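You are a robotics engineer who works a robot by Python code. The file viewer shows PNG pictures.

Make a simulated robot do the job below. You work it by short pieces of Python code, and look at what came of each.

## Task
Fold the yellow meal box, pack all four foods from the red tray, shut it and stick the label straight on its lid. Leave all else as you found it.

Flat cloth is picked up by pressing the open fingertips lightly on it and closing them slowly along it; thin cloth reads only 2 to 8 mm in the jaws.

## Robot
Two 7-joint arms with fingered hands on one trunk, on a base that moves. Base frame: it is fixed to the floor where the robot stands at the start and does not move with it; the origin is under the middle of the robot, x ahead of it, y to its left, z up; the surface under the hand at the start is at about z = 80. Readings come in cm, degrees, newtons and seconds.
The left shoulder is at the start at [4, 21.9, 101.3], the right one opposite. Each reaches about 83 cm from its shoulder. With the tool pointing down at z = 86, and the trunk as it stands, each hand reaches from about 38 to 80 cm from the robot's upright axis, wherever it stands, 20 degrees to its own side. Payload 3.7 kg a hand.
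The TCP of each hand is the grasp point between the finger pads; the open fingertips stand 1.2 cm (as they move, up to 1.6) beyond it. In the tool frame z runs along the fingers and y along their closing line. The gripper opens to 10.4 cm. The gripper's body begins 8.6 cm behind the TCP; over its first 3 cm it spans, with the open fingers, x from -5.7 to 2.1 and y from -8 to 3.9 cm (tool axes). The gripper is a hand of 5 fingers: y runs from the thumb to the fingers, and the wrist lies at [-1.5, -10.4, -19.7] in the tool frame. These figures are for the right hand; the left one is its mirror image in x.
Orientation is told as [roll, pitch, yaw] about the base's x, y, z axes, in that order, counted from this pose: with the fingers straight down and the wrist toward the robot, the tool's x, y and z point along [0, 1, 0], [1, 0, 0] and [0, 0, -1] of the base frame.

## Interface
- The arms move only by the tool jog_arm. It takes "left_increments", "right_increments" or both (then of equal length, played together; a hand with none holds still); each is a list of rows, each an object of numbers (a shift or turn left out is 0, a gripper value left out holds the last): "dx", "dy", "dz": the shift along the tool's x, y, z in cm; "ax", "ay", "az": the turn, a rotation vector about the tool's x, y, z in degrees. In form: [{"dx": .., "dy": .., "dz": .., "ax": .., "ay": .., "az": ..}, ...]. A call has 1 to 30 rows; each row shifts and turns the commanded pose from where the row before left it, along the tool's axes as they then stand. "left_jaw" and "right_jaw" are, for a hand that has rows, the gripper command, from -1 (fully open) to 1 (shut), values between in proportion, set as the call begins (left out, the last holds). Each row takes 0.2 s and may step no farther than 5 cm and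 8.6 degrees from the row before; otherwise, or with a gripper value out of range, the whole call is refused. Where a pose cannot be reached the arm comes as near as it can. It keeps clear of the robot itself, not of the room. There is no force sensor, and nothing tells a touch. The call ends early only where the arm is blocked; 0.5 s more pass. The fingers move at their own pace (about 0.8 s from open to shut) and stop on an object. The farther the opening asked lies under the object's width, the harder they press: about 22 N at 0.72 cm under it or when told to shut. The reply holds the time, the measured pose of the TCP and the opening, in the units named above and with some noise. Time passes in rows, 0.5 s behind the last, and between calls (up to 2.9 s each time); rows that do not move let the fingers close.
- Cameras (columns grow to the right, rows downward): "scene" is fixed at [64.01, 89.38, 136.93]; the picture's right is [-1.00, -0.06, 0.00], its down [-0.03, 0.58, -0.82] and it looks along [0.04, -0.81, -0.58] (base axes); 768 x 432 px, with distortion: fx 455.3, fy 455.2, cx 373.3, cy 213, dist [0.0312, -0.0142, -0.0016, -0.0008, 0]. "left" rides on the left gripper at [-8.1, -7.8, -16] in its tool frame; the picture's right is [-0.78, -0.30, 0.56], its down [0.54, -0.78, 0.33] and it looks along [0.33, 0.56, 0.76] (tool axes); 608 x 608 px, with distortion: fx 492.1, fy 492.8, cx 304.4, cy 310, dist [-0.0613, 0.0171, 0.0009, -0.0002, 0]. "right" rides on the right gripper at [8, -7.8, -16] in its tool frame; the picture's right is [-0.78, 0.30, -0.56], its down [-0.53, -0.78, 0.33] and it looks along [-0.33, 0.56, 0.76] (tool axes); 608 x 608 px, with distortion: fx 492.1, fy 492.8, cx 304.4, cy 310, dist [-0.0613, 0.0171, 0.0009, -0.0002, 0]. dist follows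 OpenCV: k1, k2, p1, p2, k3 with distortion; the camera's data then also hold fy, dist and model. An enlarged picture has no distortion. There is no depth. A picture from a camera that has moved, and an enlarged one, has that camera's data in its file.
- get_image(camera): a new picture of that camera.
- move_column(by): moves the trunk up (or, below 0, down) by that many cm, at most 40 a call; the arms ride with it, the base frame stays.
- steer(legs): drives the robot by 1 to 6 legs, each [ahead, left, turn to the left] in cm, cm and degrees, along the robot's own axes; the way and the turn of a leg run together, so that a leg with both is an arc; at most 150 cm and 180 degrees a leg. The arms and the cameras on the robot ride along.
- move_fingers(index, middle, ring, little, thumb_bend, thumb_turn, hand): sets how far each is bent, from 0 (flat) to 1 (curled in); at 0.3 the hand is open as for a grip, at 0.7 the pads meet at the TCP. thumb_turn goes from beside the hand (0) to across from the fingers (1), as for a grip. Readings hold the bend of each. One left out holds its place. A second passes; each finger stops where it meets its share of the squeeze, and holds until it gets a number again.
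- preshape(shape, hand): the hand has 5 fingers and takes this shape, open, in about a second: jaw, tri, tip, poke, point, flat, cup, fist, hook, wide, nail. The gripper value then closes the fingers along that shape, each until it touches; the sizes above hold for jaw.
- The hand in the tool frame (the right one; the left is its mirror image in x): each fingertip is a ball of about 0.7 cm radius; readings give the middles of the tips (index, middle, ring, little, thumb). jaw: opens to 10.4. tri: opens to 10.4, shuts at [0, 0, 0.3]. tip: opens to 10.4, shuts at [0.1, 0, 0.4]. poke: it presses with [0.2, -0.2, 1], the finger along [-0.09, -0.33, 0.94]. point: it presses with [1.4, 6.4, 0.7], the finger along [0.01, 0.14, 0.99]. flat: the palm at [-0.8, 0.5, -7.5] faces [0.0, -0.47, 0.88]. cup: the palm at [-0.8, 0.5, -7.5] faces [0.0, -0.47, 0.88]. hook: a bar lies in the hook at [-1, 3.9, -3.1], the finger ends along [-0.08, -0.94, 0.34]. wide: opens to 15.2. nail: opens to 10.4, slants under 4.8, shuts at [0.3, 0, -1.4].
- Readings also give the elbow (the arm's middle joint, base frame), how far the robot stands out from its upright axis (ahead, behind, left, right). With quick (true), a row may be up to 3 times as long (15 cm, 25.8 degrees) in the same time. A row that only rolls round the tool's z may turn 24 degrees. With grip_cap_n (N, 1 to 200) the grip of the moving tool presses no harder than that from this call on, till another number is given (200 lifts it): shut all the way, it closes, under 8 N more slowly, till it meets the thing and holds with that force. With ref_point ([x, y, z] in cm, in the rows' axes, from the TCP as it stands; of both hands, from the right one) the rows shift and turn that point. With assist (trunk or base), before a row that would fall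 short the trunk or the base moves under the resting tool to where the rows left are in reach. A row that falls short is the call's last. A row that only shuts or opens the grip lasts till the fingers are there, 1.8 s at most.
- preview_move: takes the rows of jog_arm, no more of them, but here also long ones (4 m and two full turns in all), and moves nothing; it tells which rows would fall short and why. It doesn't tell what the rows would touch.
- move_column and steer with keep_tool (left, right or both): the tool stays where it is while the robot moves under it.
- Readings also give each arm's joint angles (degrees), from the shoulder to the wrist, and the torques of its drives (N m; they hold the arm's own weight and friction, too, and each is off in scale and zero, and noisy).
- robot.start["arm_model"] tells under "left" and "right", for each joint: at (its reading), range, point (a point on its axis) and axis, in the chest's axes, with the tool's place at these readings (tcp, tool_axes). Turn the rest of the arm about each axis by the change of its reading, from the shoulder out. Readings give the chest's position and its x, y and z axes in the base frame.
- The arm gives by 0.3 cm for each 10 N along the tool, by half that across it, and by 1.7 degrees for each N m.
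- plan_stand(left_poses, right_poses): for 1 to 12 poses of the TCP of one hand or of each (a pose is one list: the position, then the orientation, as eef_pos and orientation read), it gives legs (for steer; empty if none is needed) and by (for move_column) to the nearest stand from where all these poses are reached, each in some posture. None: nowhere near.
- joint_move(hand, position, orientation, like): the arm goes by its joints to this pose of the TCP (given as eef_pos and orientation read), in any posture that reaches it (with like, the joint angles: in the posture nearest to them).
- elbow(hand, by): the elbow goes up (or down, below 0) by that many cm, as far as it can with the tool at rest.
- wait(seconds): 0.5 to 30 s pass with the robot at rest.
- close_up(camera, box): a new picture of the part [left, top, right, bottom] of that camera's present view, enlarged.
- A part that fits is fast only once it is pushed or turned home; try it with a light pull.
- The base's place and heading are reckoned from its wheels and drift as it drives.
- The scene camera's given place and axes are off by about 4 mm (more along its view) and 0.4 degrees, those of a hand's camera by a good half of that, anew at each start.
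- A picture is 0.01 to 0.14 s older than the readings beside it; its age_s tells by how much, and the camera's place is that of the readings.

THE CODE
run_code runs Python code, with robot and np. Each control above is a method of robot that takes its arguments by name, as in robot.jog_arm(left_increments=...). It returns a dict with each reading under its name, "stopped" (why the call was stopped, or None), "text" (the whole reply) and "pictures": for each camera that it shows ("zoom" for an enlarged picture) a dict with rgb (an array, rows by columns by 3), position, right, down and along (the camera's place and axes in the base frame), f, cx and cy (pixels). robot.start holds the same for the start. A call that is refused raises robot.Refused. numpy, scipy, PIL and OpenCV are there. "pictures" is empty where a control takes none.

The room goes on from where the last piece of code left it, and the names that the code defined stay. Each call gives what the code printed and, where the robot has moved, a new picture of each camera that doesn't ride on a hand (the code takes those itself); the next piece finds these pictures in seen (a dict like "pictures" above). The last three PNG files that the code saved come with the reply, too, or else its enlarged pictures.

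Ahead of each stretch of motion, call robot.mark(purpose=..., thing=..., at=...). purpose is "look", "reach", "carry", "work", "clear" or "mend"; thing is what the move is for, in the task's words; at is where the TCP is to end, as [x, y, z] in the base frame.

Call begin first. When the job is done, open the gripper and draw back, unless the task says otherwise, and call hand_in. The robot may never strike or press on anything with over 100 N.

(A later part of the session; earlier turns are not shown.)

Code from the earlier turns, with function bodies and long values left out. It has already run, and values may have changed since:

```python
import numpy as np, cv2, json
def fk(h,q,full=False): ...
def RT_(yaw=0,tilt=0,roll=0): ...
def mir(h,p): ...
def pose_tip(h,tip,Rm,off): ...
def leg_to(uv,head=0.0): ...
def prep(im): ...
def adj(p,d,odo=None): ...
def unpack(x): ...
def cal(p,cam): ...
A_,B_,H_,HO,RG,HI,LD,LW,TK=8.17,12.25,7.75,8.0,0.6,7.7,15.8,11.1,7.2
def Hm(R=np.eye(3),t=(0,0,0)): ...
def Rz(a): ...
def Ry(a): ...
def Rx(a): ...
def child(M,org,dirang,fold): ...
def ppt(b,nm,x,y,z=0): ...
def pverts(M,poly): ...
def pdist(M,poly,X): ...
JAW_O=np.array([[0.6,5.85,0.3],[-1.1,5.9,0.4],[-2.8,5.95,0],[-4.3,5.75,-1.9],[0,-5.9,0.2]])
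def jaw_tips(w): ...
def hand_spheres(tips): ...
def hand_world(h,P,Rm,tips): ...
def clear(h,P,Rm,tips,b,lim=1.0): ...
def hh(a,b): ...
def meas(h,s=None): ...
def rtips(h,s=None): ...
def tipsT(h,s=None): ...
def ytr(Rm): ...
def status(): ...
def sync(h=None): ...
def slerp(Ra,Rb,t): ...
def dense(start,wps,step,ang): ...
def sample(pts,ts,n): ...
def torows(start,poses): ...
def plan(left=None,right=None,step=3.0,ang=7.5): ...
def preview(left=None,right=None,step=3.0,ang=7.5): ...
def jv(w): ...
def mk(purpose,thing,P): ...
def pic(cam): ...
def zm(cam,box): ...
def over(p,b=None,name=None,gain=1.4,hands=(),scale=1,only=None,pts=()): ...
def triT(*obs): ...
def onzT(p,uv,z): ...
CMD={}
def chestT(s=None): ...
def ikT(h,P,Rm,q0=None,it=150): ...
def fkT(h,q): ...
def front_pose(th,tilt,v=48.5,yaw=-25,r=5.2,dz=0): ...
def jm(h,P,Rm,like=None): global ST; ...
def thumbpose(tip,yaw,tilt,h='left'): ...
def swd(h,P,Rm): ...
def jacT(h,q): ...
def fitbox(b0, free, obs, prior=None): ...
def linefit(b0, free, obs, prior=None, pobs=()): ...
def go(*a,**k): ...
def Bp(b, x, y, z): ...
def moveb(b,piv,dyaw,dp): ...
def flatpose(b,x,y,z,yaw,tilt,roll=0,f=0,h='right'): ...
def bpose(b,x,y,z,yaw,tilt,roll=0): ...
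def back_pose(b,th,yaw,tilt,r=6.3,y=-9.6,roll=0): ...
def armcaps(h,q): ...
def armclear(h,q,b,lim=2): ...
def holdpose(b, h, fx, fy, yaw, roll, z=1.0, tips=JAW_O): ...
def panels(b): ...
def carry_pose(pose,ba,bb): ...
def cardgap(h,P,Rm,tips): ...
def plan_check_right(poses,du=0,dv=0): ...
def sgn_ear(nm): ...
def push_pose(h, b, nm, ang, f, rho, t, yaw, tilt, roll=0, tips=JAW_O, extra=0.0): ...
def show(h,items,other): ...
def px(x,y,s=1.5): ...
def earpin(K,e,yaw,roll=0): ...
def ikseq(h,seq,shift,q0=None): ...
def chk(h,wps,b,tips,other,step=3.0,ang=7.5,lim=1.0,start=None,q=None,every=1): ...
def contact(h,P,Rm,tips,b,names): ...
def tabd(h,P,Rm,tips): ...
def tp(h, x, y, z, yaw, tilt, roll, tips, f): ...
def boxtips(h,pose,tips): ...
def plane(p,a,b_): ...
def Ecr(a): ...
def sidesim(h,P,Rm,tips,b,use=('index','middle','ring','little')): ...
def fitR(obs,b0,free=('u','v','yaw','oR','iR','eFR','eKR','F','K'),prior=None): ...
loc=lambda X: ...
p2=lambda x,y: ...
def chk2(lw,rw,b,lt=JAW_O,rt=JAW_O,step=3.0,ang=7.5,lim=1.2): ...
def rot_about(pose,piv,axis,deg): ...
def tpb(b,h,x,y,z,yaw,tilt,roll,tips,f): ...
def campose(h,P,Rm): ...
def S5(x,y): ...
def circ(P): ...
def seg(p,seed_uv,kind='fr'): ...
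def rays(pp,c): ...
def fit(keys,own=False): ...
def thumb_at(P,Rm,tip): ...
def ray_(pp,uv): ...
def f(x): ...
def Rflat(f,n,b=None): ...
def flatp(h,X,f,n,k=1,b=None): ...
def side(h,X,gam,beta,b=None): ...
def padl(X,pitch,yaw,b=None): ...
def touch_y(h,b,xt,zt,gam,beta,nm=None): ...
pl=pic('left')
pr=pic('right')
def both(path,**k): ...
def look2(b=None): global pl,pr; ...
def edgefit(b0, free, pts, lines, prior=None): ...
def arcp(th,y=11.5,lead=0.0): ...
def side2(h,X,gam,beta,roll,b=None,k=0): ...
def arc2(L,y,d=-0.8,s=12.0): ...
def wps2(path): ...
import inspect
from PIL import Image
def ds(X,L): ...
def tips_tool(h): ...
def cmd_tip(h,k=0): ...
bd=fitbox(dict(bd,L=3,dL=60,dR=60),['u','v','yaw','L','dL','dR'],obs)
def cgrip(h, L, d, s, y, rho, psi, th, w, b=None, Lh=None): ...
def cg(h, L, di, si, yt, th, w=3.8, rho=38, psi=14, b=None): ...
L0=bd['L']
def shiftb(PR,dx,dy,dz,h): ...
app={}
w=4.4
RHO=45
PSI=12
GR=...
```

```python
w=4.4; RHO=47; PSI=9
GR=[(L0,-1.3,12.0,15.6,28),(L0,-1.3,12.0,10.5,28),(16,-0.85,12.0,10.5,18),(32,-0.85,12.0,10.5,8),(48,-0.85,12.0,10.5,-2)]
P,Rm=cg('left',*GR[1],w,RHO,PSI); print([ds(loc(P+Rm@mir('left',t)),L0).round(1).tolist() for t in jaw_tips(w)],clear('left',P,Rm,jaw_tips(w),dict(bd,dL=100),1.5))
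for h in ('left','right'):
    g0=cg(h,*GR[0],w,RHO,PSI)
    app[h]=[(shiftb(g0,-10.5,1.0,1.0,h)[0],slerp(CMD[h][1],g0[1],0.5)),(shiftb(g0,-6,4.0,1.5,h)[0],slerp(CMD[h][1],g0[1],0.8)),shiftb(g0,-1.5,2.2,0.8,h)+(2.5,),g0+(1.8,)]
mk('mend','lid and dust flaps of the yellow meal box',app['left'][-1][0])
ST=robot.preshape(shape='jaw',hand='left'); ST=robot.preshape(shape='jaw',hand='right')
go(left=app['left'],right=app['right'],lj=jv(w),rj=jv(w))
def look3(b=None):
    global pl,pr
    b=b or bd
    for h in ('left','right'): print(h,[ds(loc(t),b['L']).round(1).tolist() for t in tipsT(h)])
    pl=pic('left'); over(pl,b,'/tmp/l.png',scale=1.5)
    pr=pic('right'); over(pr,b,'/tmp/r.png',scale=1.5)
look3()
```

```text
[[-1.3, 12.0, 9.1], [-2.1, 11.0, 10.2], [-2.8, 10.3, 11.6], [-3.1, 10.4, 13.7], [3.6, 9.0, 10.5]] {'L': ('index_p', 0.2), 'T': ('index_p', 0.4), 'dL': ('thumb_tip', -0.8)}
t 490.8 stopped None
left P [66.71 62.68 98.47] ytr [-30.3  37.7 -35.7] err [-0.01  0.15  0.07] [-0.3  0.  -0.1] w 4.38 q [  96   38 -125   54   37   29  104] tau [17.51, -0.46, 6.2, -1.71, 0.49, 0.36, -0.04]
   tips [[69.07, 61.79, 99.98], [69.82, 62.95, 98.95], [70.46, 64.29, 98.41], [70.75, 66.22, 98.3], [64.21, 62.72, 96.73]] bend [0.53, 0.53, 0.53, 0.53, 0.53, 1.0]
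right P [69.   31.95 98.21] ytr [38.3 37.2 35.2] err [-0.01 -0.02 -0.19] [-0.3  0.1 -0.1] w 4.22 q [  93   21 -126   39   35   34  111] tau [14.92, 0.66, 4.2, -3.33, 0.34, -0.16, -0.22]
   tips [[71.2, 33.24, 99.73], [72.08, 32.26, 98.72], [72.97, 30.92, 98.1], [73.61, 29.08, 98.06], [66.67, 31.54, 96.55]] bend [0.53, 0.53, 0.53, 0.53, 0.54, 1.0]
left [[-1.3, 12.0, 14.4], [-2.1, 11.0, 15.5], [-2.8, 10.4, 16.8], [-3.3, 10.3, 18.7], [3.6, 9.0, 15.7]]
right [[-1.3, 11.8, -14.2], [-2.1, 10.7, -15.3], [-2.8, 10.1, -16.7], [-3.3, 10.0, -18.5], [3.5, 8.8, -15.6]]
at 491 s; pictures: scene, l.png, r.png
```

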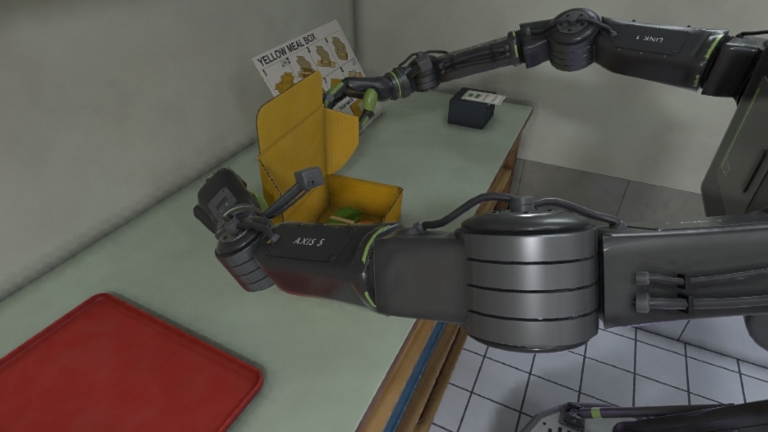

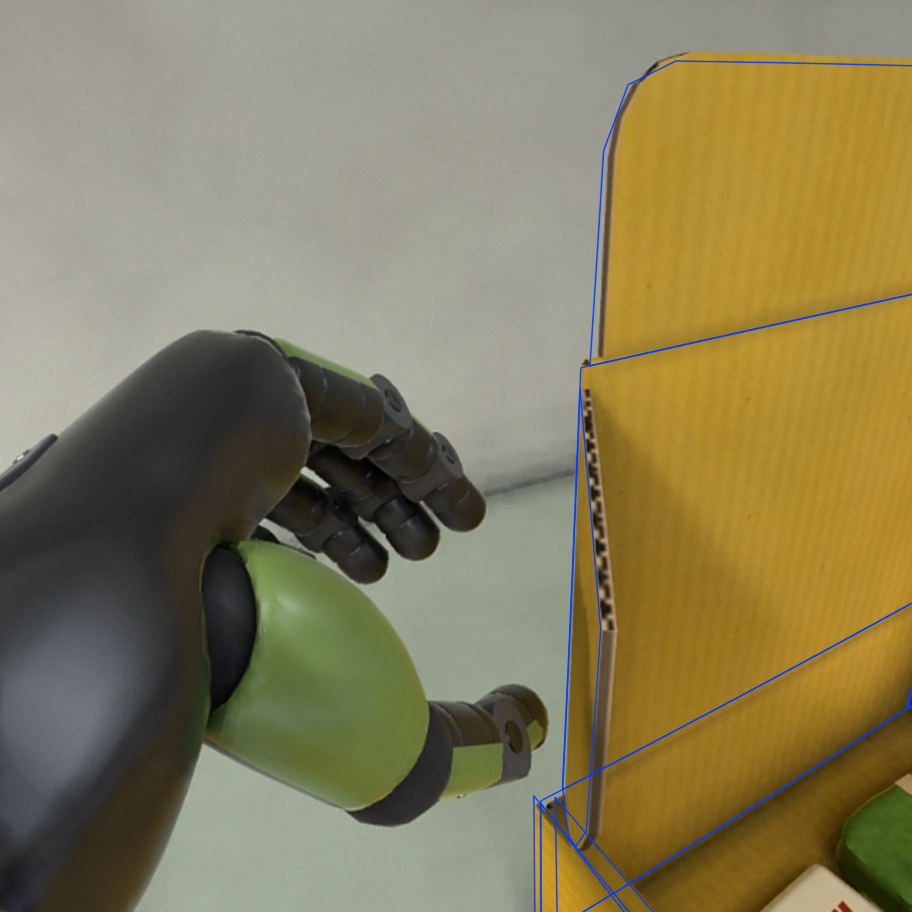

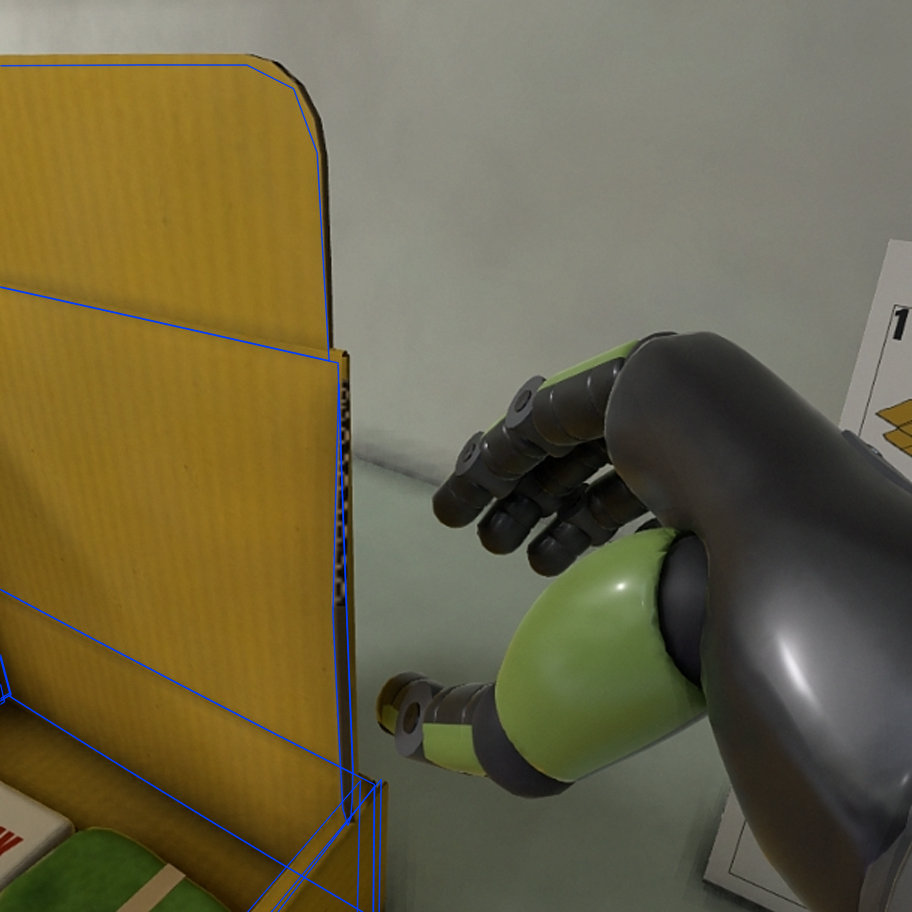

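```python
g1=(L0,-1.8,12.0,13.2,28); g2=(L0,-1.6,12.0,10.6,27)
lw=[cg('left',*g,w,RHO,PSI)+(1.2,) for g in (g1,g2)]; rw=[cg('right',*g,w,RHO,PSI)+(1.2,) for g in (g1,g2)]
mk('work','dust flaps of the yellow meal box',lw[-1][0])
go(left=lw,right=rw)
look3(dict(bd,dL=98,dR=98))
```

```text
t 492.3 stopped None
left P [67.36 57.89 98.4 ] ytr [-29.6  36.7 -35.5] err [-0.01  0.32 -0.04] [ 0.2 -0.3 -0.1] w 4.48 q [  96   34 -123   56   38   23  104] tau [17.12, -2.04, 6.78, -0.33, 0.43, 0.87, 0.11]
   tips [[69.74, 56.98, 99.87], [70.48, 58.15, 98.85], [71.11, 59.5, 98.31], [71.4, 61.44, 98.22], [64.91, 58.09, 96.62]] bend [0.53, 0.53, 0.53, 0.53, 0.52, 1.0]
right P [68.97 36.91 98.13] ytr [37.9 36.3 35.6] err [ 0.04 -0.06 -0.31] [-0.3 -0.1 -0.1] w 4.36 q [  93   17 -125   40   35   29  112] tau [15.21, -2.48, 4.66, -2.58, 0.4, 0.39, 0.12]
   tips [[71.18, 38.21, 99.61], [72.05, 37.23, 98.6], [72.93, 35.89, 97.97], [73.58, 34.05, 97.92], [66.5, 36.29, 96.27]] bend [0.53, 0.53, 0.53, 0.53, 0.53, 1.0]
left [[-1.6, 11.9, 9.6], [-2.4, 10.9, 10.7], [-3.1, 10.3, 12.0], [-3.5, 10.2, 13.9], [3.2, 8.9, 11.0]]
right [[-1.6, 11.7, -9.3], [-2.4, 10.6, -10.3], [-3.1, 10.0, -11.7], [-3.6, 9.9, -13.6], [3.3, 8.5, -10.8]]
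at 492 s; pictures: scene, l.png, r.png
```

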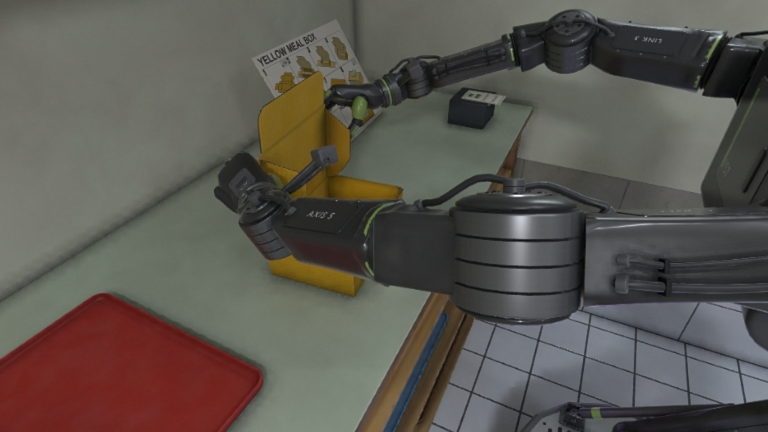

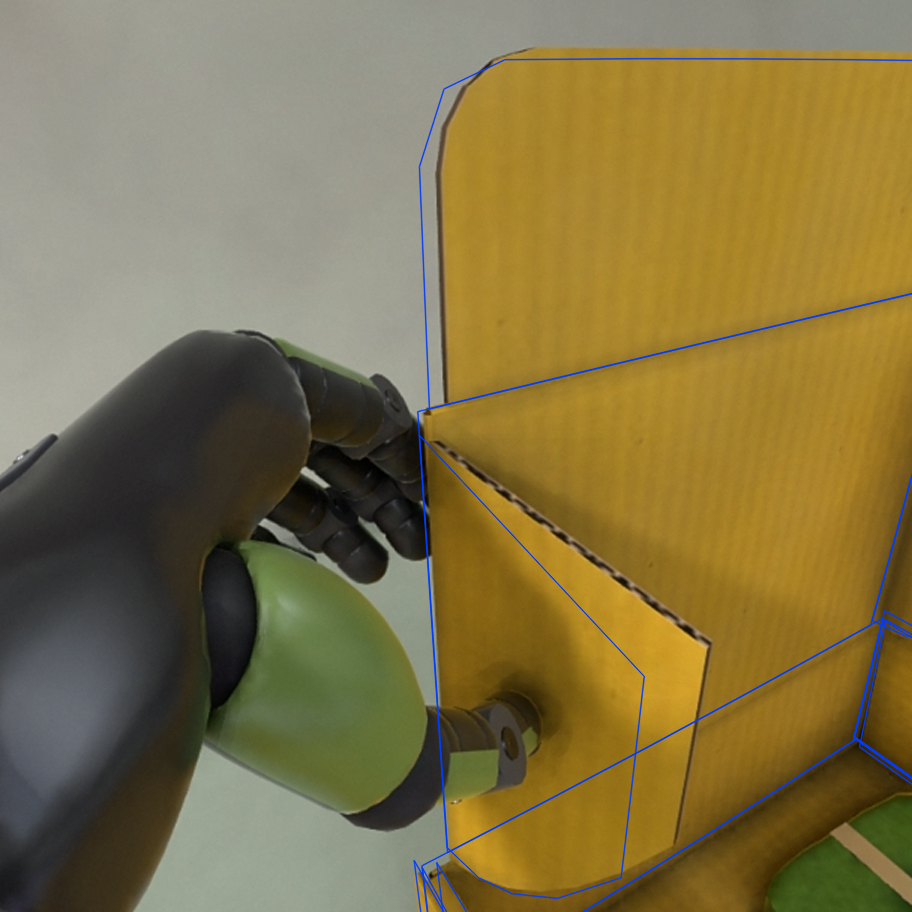

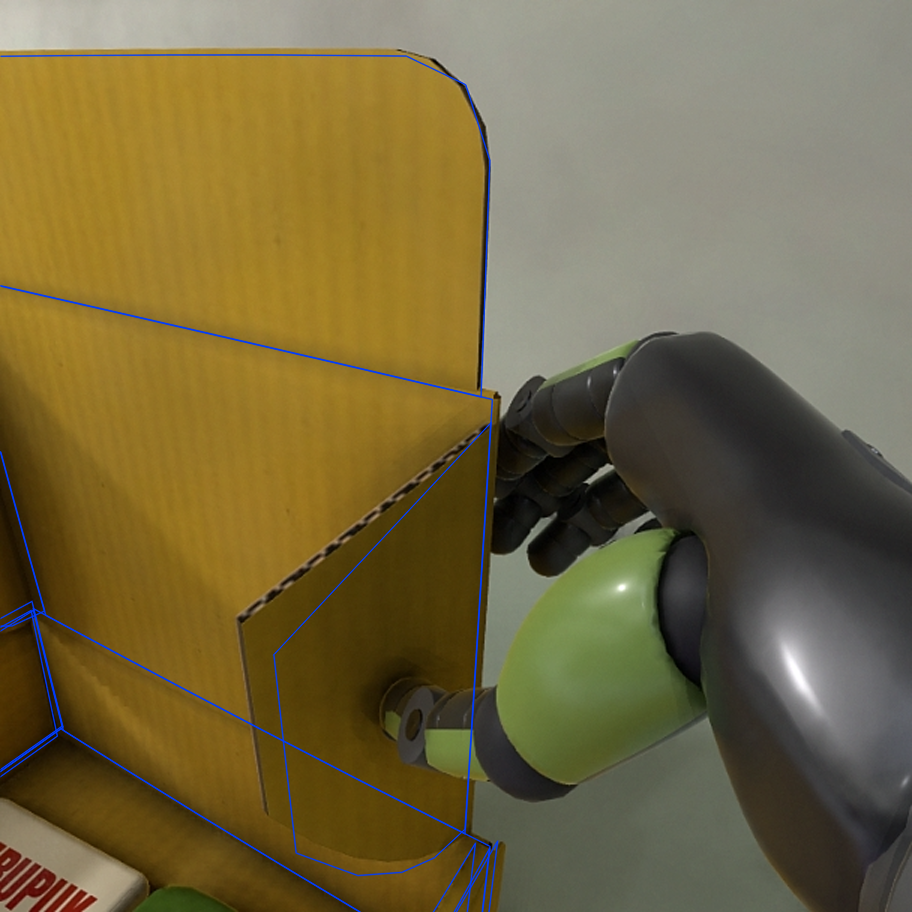

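```python
def cgs(h,g,sh): 
    P,Rm=cg(h,*g,w,RHO,PSI); return shiftb((P,Rm),-sh,0,0,h)+(1.4,)
SW=[((11,-0.85,11.9,10.8,21),0.3),((21,-0.85,11.7,10.9,15),1.8),((30,-0.85,11.6,10.9,9),3.7),((38,-0.85,11.5,10.9,4),5.0)]
lw=[cgs('left',*s_) for s_ in SW]; rw=[cgs('right',*s_) for s_ in SW]
r=preview(left=lw,right=rw)
mk('work','lid of the yellow meal box',lw[-1][0])
go(left=lw,right=rw)
c_=Bp(bd,-5,0,0); bexp=dict(bd,u=c_[0],v=c_[1],L=38,dL=100,dR=100)
look3(bexp)
```

```text
rows 9 every row is in reach
left fingertips at the last pose, as now bent (base frame): [[74.7, 28.9, 97.5], [76.0, 29.7, 96.7], [77.2, 30.7, 96.3], [78.3, 32.3, 96.3], [71.5, 31.6, 93.3]]
right fingertips at the last pose, as now bent (base frame): [[68.4, 11.0, 97.3], [69.0, 9.6, 96.5], [69.3, 8.0, 96.0], [69.3, 6.0, 96.1], [64.1, 10.8, 93.0]]
t 494.6 stopped None
left P [55.14 57.1  95.54] ytr [-35.7  48.6 -28.4] err [-0.08  0.15  0.03] [-0.2  0.1  0.2] w 4.37 q [ 56  56 -69  95  38   3  61] tau [12.41, 3.17, 6.94, 2.87, 0.04, 1.0, 0.1]
   tips [[57.16, 56.19, 97.48], [58.09, 57.38, 96.65], [58.81, 58.73, 96.27], [59.1, 60.67, 96.25], [53.0, 57.2, 93.37]] bend [0.53, 0.53, 0.53, 0.53, 0.54, 1.0]
right P [56.68 35.68 95.41] ytr [44.  48.3 27.9] err [-0.14 -0.08 -0.1 ] [-0.3 -0.  -0.4] w 4.31 q [ 66  43 -80  87  34   5  67] tau [10.2, 1.61, 5.74, 1.58, -0.2, 0.53, -0.18]
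   tips [[58.51, 36.94, 97.36], [59.58, 35.98, 96.55], [60.57, 34.64, 96.1], [61.21, 32.8, 96.17], [54.58, 35.37, 93.27]] bend [0.53, 0.53, 0.53, 0.53, 0.54, 1.0]
left [[3.1, 14.6, 9.7], [2.8, 13.3, 10.8], [2.4, 12.5, 12.1], [2.1, 12.2, 14.0], [8.9, 13.9, 11.0]]
right [[3.3, 14.6, -9.6], [3.0, 13.3, -10.6], [2.6, 12.4, -12.0], [2.1, 12.2, -13.9], [9.0, 13.8, -10.8]]
at 495 s; pictures: scene, l.png, r.png
```

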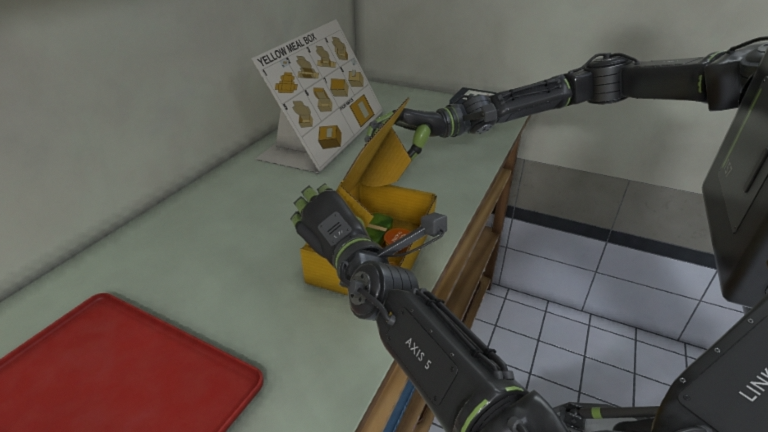

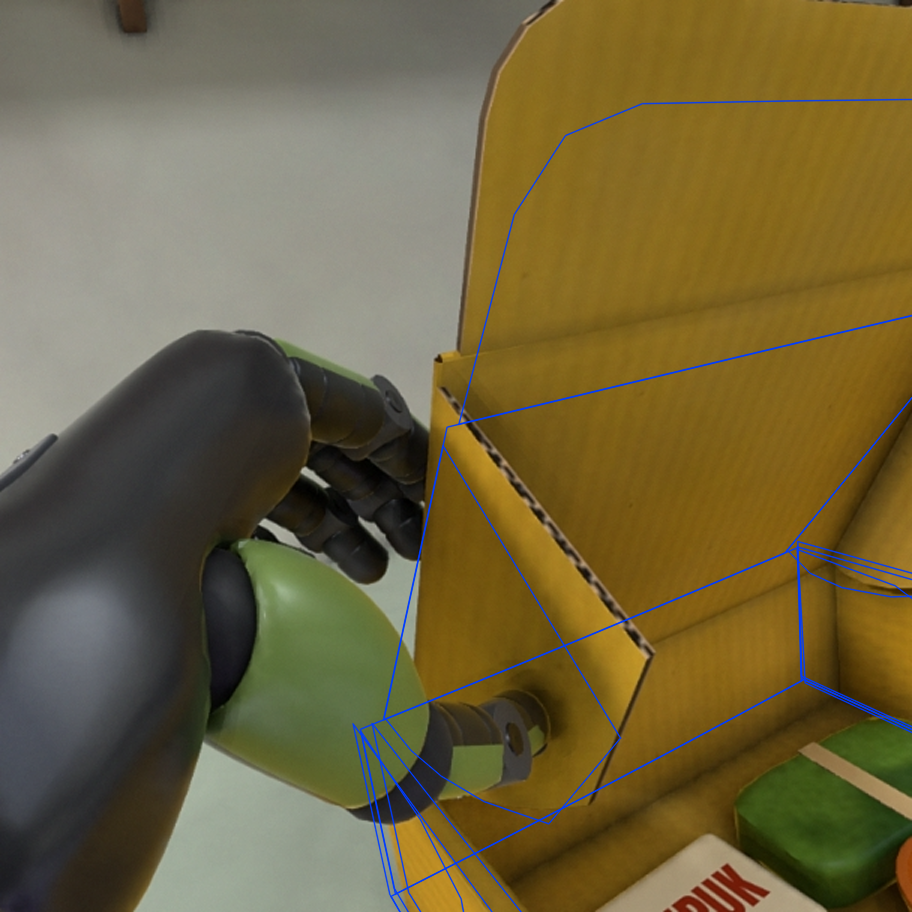

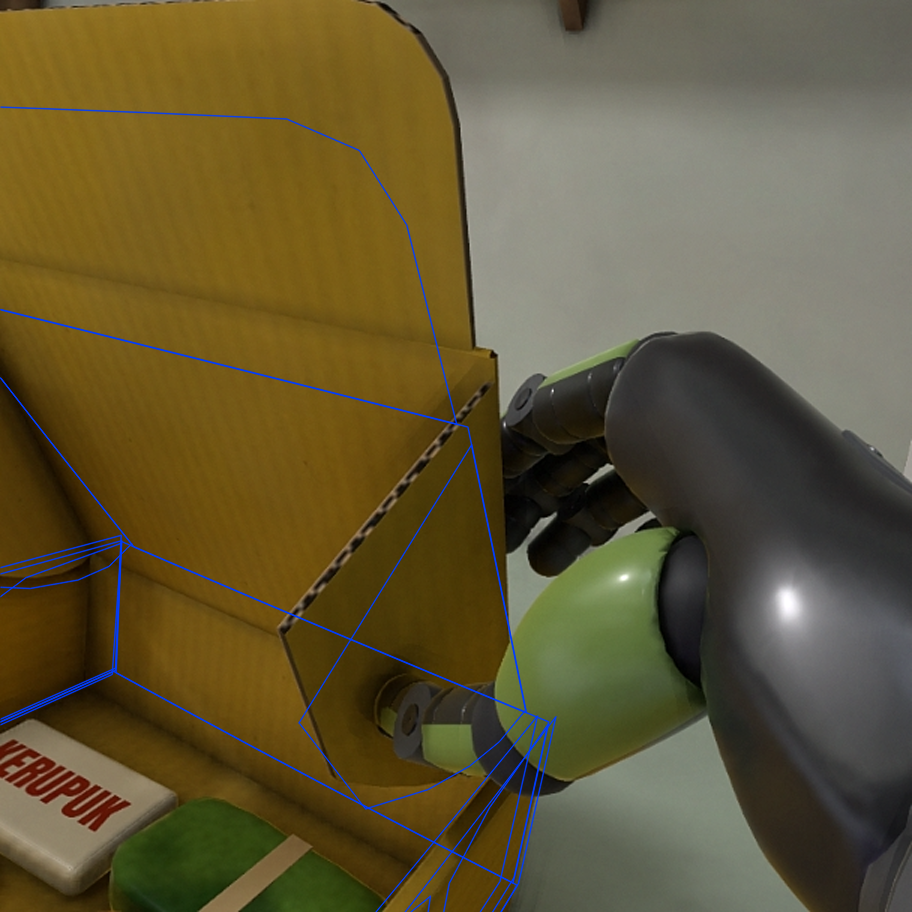

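```python
z=zm('scene',[270,80,470,320]); Image.fromarray(z['rgb']).resize((1536,870),Image.LANCZOS).save('/tmp/z.png')
```

```text
at 495 s; pictures: z.png
```

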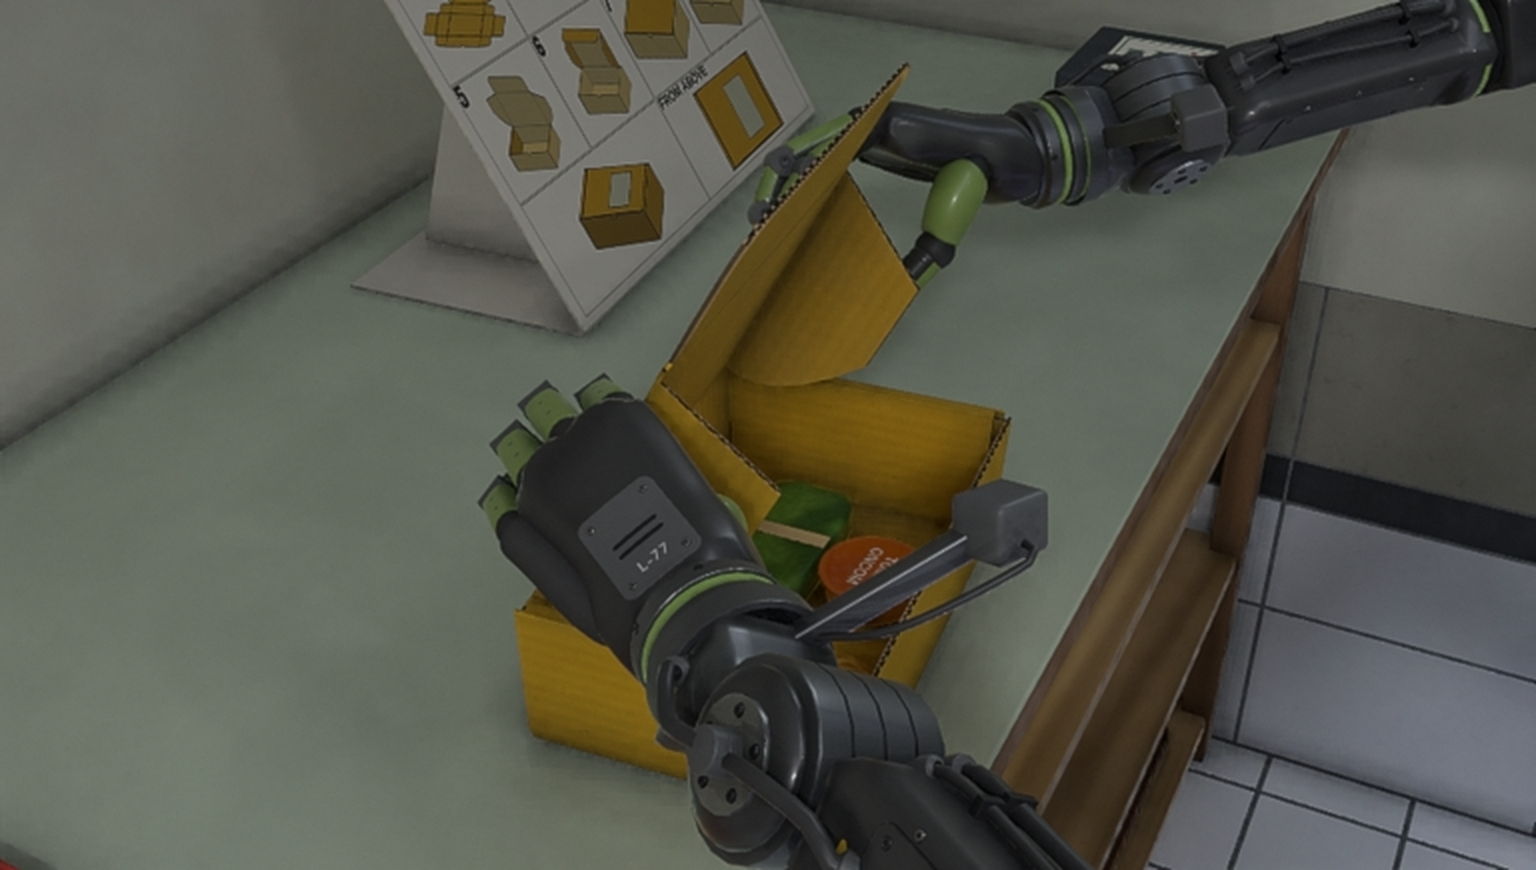

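```python
obs=[(pl,'L',LD,11.1,px(440,359)),(pl,'dL',7,-12.8,px(654,653)),(pl,'dL',7,-6.9,px(592,803)),(pl,'L',0,-11.1,px(835,566)),
     (pr,'L',LD,-11.1,px(493,354)),(pr,'dR',7,12.8,px(279,629)),(pr,'dR',7,6.9,px(333,776)),(pr,'L',0,11.1,px(87,553)),
     (z,'K',H_,12.05,px(515,610,2)),(z,'K',0,12.05,px(532,736,2)),(z,'F',H_,12.05,px(1008,420,2)),(z,'L',LD,11.1,px(667,369,2)),(z,'dL',7,-12.8,px(780,492,2)),(z,'dR',7,12.8,px(918,290,2))]
b1=fitbox(dict(bexp,L=26),['u','v','yaw','L','dL','dR'],obs)
bd=b1
for h in ('left','right'): print(h,[ds(loc(t),bd['L']).round(1).tolist() for t in tipsT(h)])
over(pl,b1,'/tmp/l.png',scale=1.5); over(pr,b1,'/tmp/r.png',scale=1.5); over(z,b1,'/tmp/z.png',scale=1.5)
```

```text
{'u': 54.07, 'v': 46.21, 'yaw': 5.15, 'L': 27.51, 'dL': 101.9, 'dR': 102.66} res cm [0.17 0.09 0.05 0.94 0.19 0.06 0.08 0.37 0.48 0.41 0.21 0.24 0.15 0.08]
left [[-0.7, 10.4, 9.7], [-1.2, 9.2, 10.8], [-1.8, 8.5, 12.0], [-2.2, 8.3, 14.0], [4.8, 8.7, 11.0]]
right [[-0.3, 10.5, -9.6], [-0.8, 9.3, -10.7], [-1.4, 8.5, -12.1], [-1.8, 8.4, -14.0], [5.2, 8.8, -10.8]]
at 495 s; pictures: l.png, r.png, z.png
```

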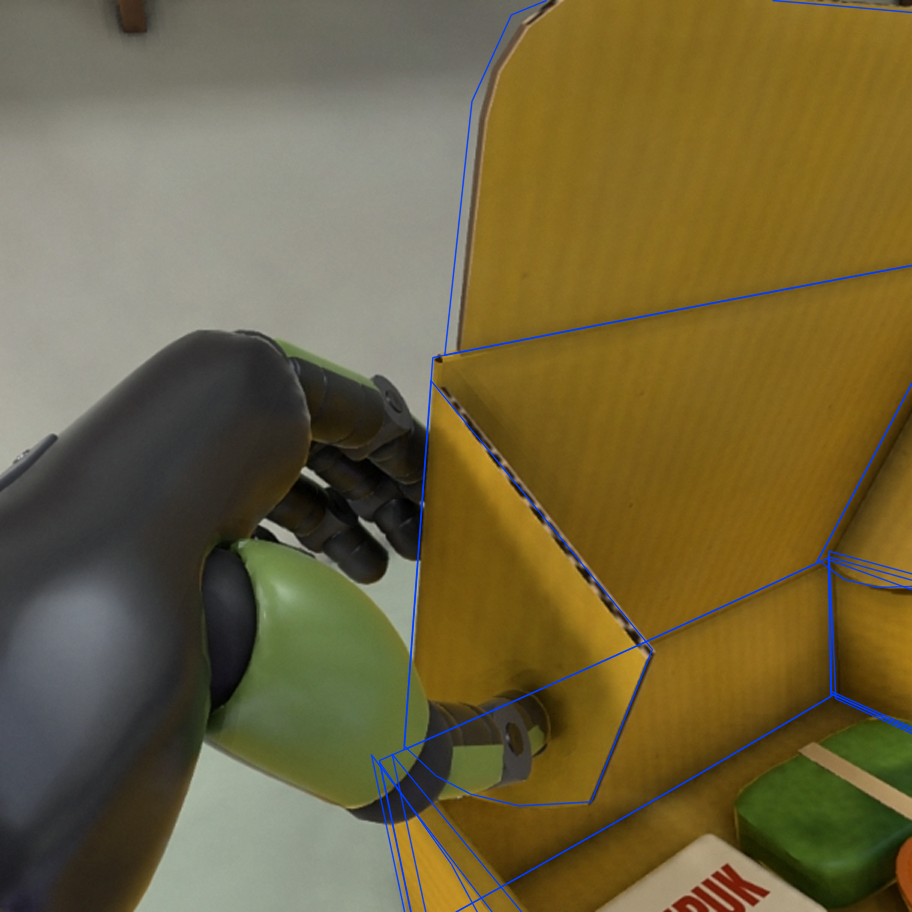

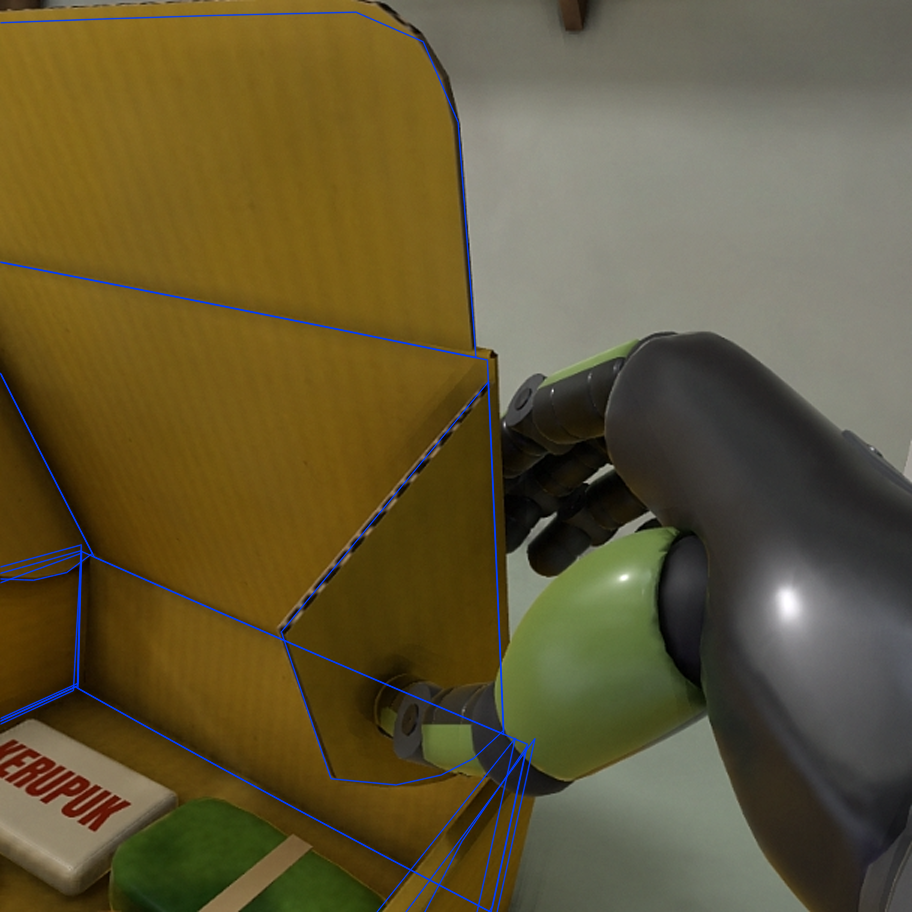

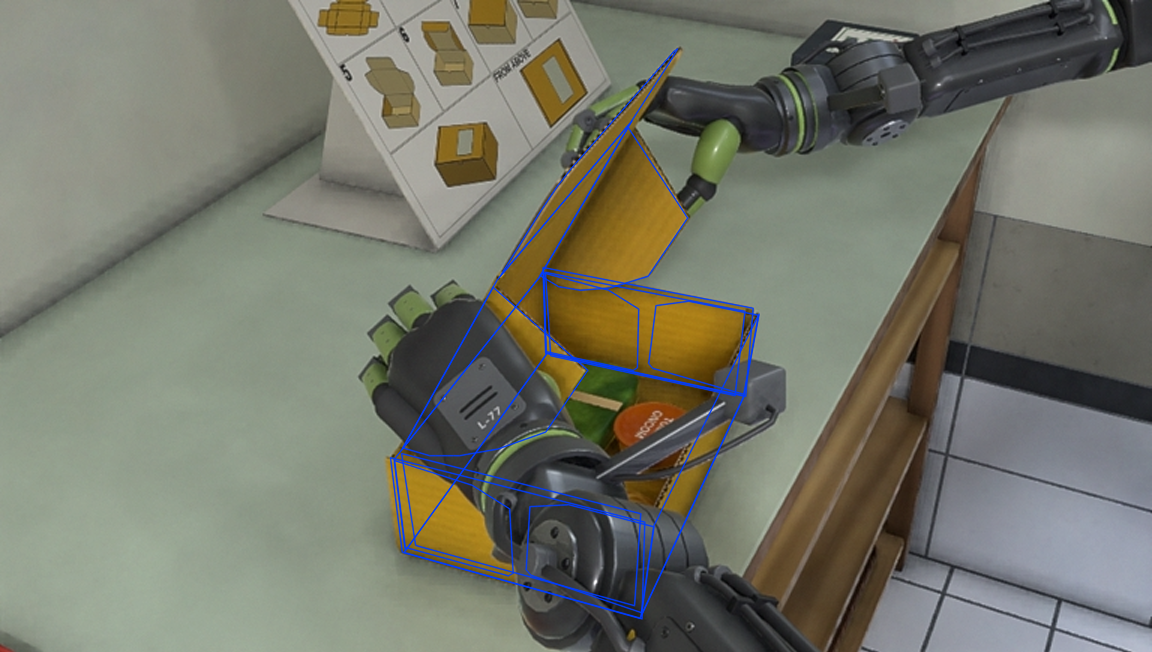

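```python
SW=[(35,5.0,8.85,10.9,10),(42,5.0,8.95,10.9,6),(48.5,5.0,9.1,10.95,2)]
lw=[cgrip('left',L,d,s,y,RHO,PSI,th,w)+(1.2,) for L,d,s,y,th in SW]; rw=[cgrip('right',L,d,s,y,RHO,PSI,th,w)+(1.2,) for L,d,s,y,th in SW]
print(clear('left',*lw[-1][:2],jaw_tips(w),dict(bd,L=48),2.0))
lw.append(shiftb(lw[-1][:2],0,1.2,0.1,'left')+(1.0,)); rw.append(shiftb(rw[-1][:2],0,1.2,0.1,'right')+(1.0,))
print(clear('left',*lw[-1][:2],jaw_tips(w),dict(bd,L=48),2.0))
mk('work','lid of the yellow meal box',lw[-1][0])
go(left=lw,right=rw)
look3(dict(bd,L=48,dL=88,dR=88))
```

```text
{'L': ('index_tip', -0.2), 'dL': ('thumb_tip', 0.1), 'oL': ('thumb_tip', 1.6), 'iL': ('thumb_tip', 1.3)}
{'L': ('index_tip', -0.1), 'dL': ('index_tip', -0.1), 'oL': ('thumb_tip', 1.3), 'iL': ('thumb_tip', 1.3)}
t 496.2 stopped None
left P [52.71 58.18 92.82] ytr [-38.1  55.5 -22.4] err [-0.08  0.16  0.15] [ 0.1  0.  -0.2] w 4.19 q [ 36  54 -51  97  32   8  51] tau [10.9, 6.49, 5.59, 4.33, 0.04, 0.88, 0.08]
   tips [[54.49, 57.13, 95.03], [55.46, 58.46, 94.36], [56.22, 59.82, 94.11], [56.49, 61.76, 94.17], [50.88, 58.1, 90.44]] bend [0.53, 0.53, 0.53, 0.53, 0.53, 1.0]
right P [54.87 34.36 92.54] ytr [48.4 55.4 22.8] err [-0.05 -0.   -0.13] [0.1 0.3 0.1] w 4.36 q [ 53  44 -70  87  29  13  58] tau [10.29, 4.12, 5.7, 1.74, -0.01, 0.4, -0.07]
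   tips [[56.38, 35.63, 94.76], [57.57, 34.7, 94.09], [58.65, 33.4, 93.76], [59.33, 31.57, 93.89], [53.01, 34.05, 90.05]] bend [0.54, 0.53, 0.53, 0.53, 0.54, 1.0]
left [[-0.8, 9.8, 10.8], [-1.0, 8.6, 12.1], [-1.4, 7.7, 13.4], [-1.7, 7.4, 15.3], [5.0, 9.3, 12.1]]
right [[-0.5, 9.7, -10.8], [-0.8, 8.4, -11.8], [-1.2, 7.5, -13.2], [-1.6, 7.2, -15.0], [5.3, 9.1, -12.0]]
at 496 s; pictures: scene, l.png, r.png
```

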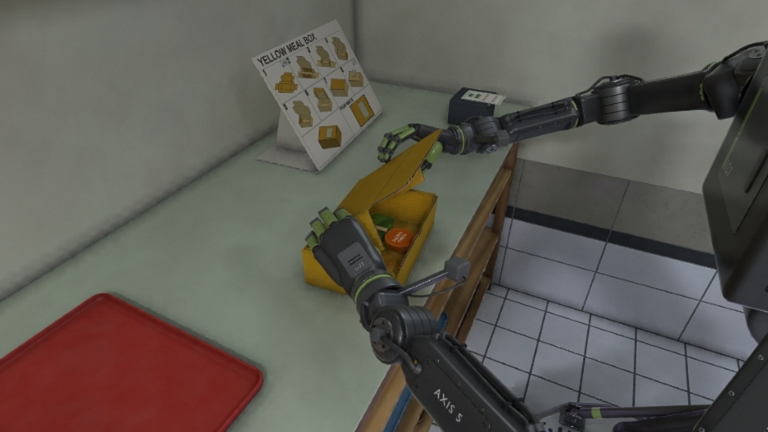

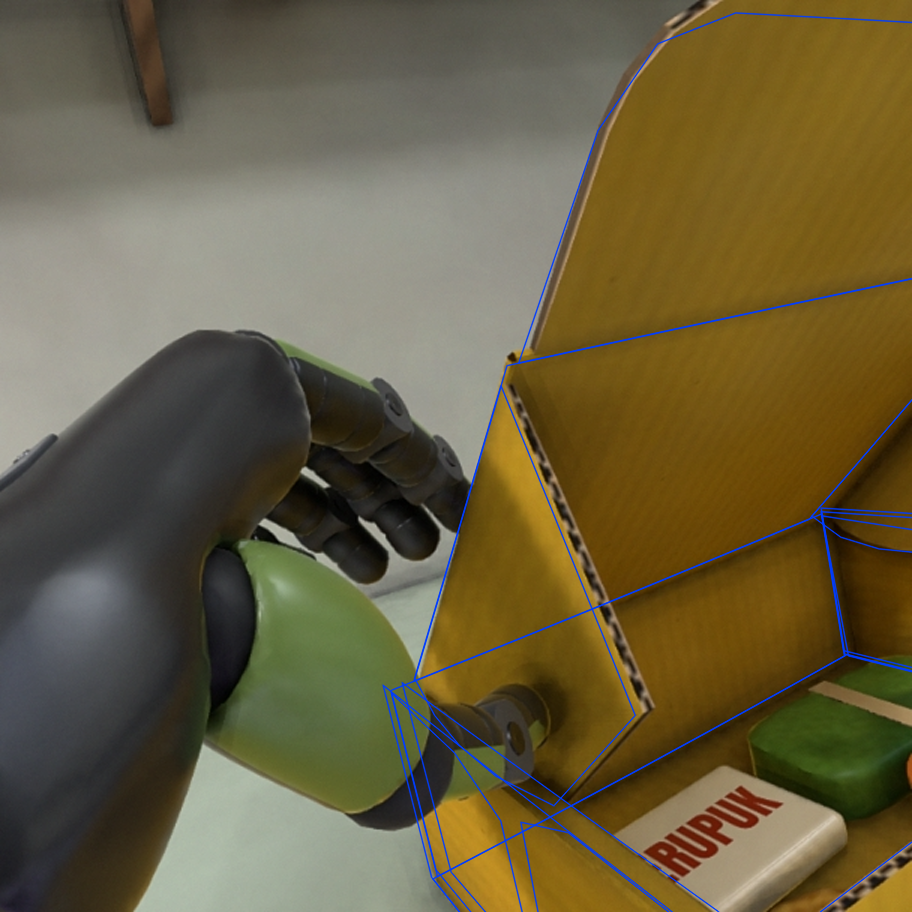

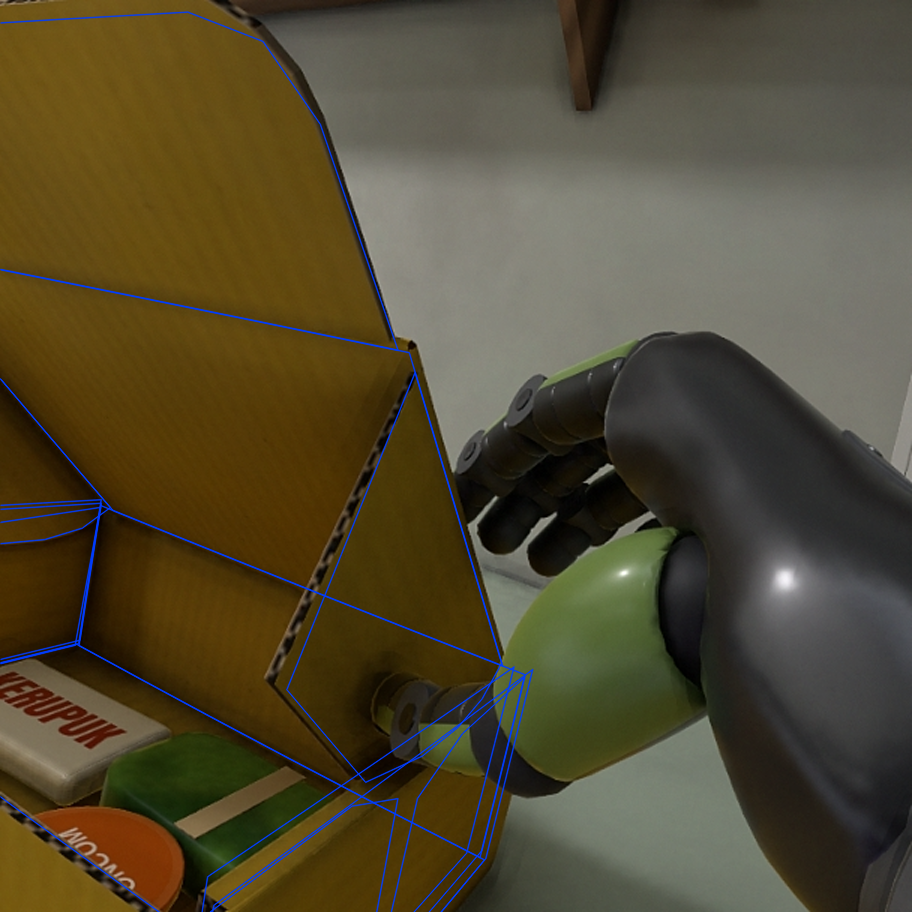

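```python
obs=[(pl,'L',LD,11.1,px(513,358)),(pl,'dL',7,-12.8,px(650,709)),(pl,'dL',7,-6.9,px(563,802)),(pl,'L',0,-11.1,px(826,517)),
     (pr,'L',LD,-11.1,px(409,345)),(pr,'dR',7,12.8,px(270,682)),(pr,'dR',7,6.9,px(353,779)),(pr,'L',0,11.1,px(103,505))]
bd=fitbox(dict(bd,L=48,dL=90,dR=90),['u','v','yaw','L','dL','dR'],obs,prior={'u':0.5,'v':0.5,'yaw':1})
hw=hand_world('left',*CMD['left'][:2],jaw_tips(0))
print(type(hw)); print(hw if not isinstance(hw,dict) else {k:(np.round(v[0],1),v[1]) for k,v in hw.items()})
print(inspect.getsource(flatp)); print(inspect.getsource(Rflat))
```

```text
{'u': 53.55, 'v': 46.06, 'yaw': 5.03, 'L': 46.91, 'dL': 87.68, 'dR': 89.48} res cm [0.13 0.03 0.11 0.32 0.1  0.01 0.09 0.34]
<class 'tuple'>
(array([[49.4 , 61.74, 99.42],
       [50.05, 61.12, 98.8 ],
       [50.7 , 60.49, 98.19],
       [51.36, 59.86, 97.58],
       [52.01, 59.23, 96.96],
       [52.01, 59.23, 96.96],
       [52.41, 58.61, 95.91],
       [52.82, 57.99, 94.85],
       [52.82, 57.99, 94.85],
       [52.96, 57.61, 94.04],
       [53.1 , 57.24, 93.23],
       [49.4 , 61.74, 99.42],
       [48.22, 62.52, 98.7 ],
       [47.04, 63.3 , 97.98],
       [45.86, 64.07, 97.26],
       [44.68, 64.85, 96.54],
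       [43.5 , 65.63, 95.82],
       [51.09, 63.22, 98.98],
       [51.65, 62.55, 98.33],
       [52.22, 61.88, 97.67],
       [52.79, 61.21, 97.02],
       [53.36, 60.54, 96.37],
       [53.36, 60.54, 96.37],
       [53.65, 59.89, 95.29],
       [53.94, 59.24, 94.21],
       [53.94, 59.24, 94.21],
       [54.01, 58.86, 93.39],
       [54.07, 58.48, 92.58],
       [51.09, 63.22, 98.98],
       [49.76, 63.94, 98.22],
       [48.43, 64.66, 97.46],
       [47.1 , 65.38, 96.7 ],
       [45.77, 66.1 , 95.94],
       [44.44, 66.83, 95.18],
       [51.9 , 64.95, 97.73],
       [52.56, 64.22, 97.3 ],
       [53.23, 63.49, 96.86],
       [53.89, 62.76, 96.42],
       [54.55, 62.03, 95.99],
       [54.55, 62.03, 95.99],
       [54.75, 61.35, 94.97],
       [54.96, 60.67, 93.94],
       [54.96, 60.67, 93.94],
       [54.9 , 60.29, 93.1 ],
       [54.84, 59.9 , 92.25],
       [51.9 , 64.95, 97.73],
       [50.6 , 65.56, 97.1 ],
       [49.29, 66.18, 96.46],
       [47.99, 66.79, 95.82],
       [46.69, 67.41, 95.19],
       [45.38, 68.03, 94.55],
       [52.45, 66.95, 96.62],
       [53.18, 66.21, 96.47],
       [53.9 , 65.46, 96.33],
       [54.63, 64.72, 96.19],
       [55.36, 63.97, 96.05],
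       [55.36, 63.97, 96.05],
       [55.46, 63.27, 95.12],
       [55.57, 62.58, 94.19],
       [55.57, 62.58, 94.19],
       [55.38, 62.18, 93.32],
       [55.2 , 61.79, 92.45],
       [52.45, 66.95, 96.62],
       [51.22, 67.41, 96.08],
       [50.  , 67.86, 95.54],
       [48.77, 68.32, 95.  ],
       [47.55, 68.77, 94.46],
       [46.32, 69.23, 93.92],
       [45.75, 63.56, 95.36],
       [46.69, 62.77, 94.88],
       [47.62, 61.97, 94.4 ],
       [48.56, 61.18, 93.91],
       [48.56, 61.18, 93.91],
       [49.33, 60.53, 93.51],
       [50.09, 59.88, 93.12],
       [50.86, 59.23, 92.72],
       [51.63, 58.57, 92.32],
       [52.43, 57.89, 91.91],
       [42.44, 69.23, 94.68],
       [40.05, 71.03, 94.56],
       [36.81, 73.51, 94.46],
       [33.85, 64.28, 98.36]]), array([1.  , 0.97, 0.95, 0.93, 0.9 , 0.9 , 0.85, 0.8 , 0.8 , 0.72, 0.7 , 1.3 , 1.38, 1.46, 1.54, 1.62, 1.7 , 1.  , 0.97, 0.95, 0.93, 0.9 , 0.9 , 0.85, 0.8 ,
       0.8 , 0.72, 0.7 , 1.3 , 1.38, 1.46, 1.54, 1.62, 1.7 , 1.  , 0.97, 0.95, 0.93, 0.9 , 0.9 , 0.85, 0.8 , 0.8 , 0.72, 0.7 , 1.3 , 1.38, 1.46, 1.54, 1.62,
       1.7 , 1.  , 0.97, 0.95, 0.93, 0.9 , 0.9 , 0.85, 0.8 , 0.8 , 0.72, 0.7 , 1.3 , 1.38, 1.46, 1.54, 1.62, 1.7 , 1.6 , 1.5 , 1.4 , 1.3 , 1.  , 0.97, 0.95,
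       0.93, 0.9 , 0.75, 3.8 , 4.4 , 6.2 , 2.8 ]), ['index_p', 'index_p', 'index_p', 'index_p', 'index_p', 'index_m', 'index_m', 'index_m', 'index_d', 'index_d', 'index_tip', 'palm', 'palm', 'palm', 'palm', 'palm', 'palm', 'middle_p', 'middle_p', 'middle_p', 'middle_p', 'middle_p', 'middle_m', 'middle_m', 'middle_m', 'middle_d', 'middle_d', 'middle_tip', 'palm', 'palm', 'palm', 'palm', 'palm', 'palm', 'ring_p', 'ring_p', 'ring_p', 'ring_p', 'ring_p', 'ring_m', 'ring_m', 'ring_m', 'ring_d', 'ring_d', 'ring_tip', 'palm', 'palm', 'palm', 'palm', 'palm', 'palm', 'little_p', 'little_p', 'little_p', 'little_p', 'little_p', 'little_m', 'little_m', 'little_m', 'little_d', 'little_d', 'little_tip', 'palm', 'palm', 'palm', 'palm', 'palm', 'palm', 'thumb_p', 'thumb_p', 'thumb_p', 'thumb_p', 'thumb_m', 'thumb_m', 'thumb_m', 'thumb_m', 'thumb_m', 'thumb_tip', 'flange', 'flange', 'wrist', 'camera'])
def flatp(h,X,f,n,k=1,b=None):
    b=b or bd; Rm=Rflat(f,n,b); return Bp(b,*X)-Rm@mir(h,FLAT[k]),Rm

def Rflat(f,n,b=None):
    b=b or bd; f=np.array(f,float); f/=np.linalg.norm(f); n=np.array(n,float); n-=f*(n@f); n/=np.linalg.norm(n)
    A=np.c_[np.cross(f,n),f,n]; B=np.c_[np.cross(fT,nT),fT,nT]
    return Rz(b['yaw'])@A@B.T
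at 496 s; pictures: none, as the robot has not moved
```

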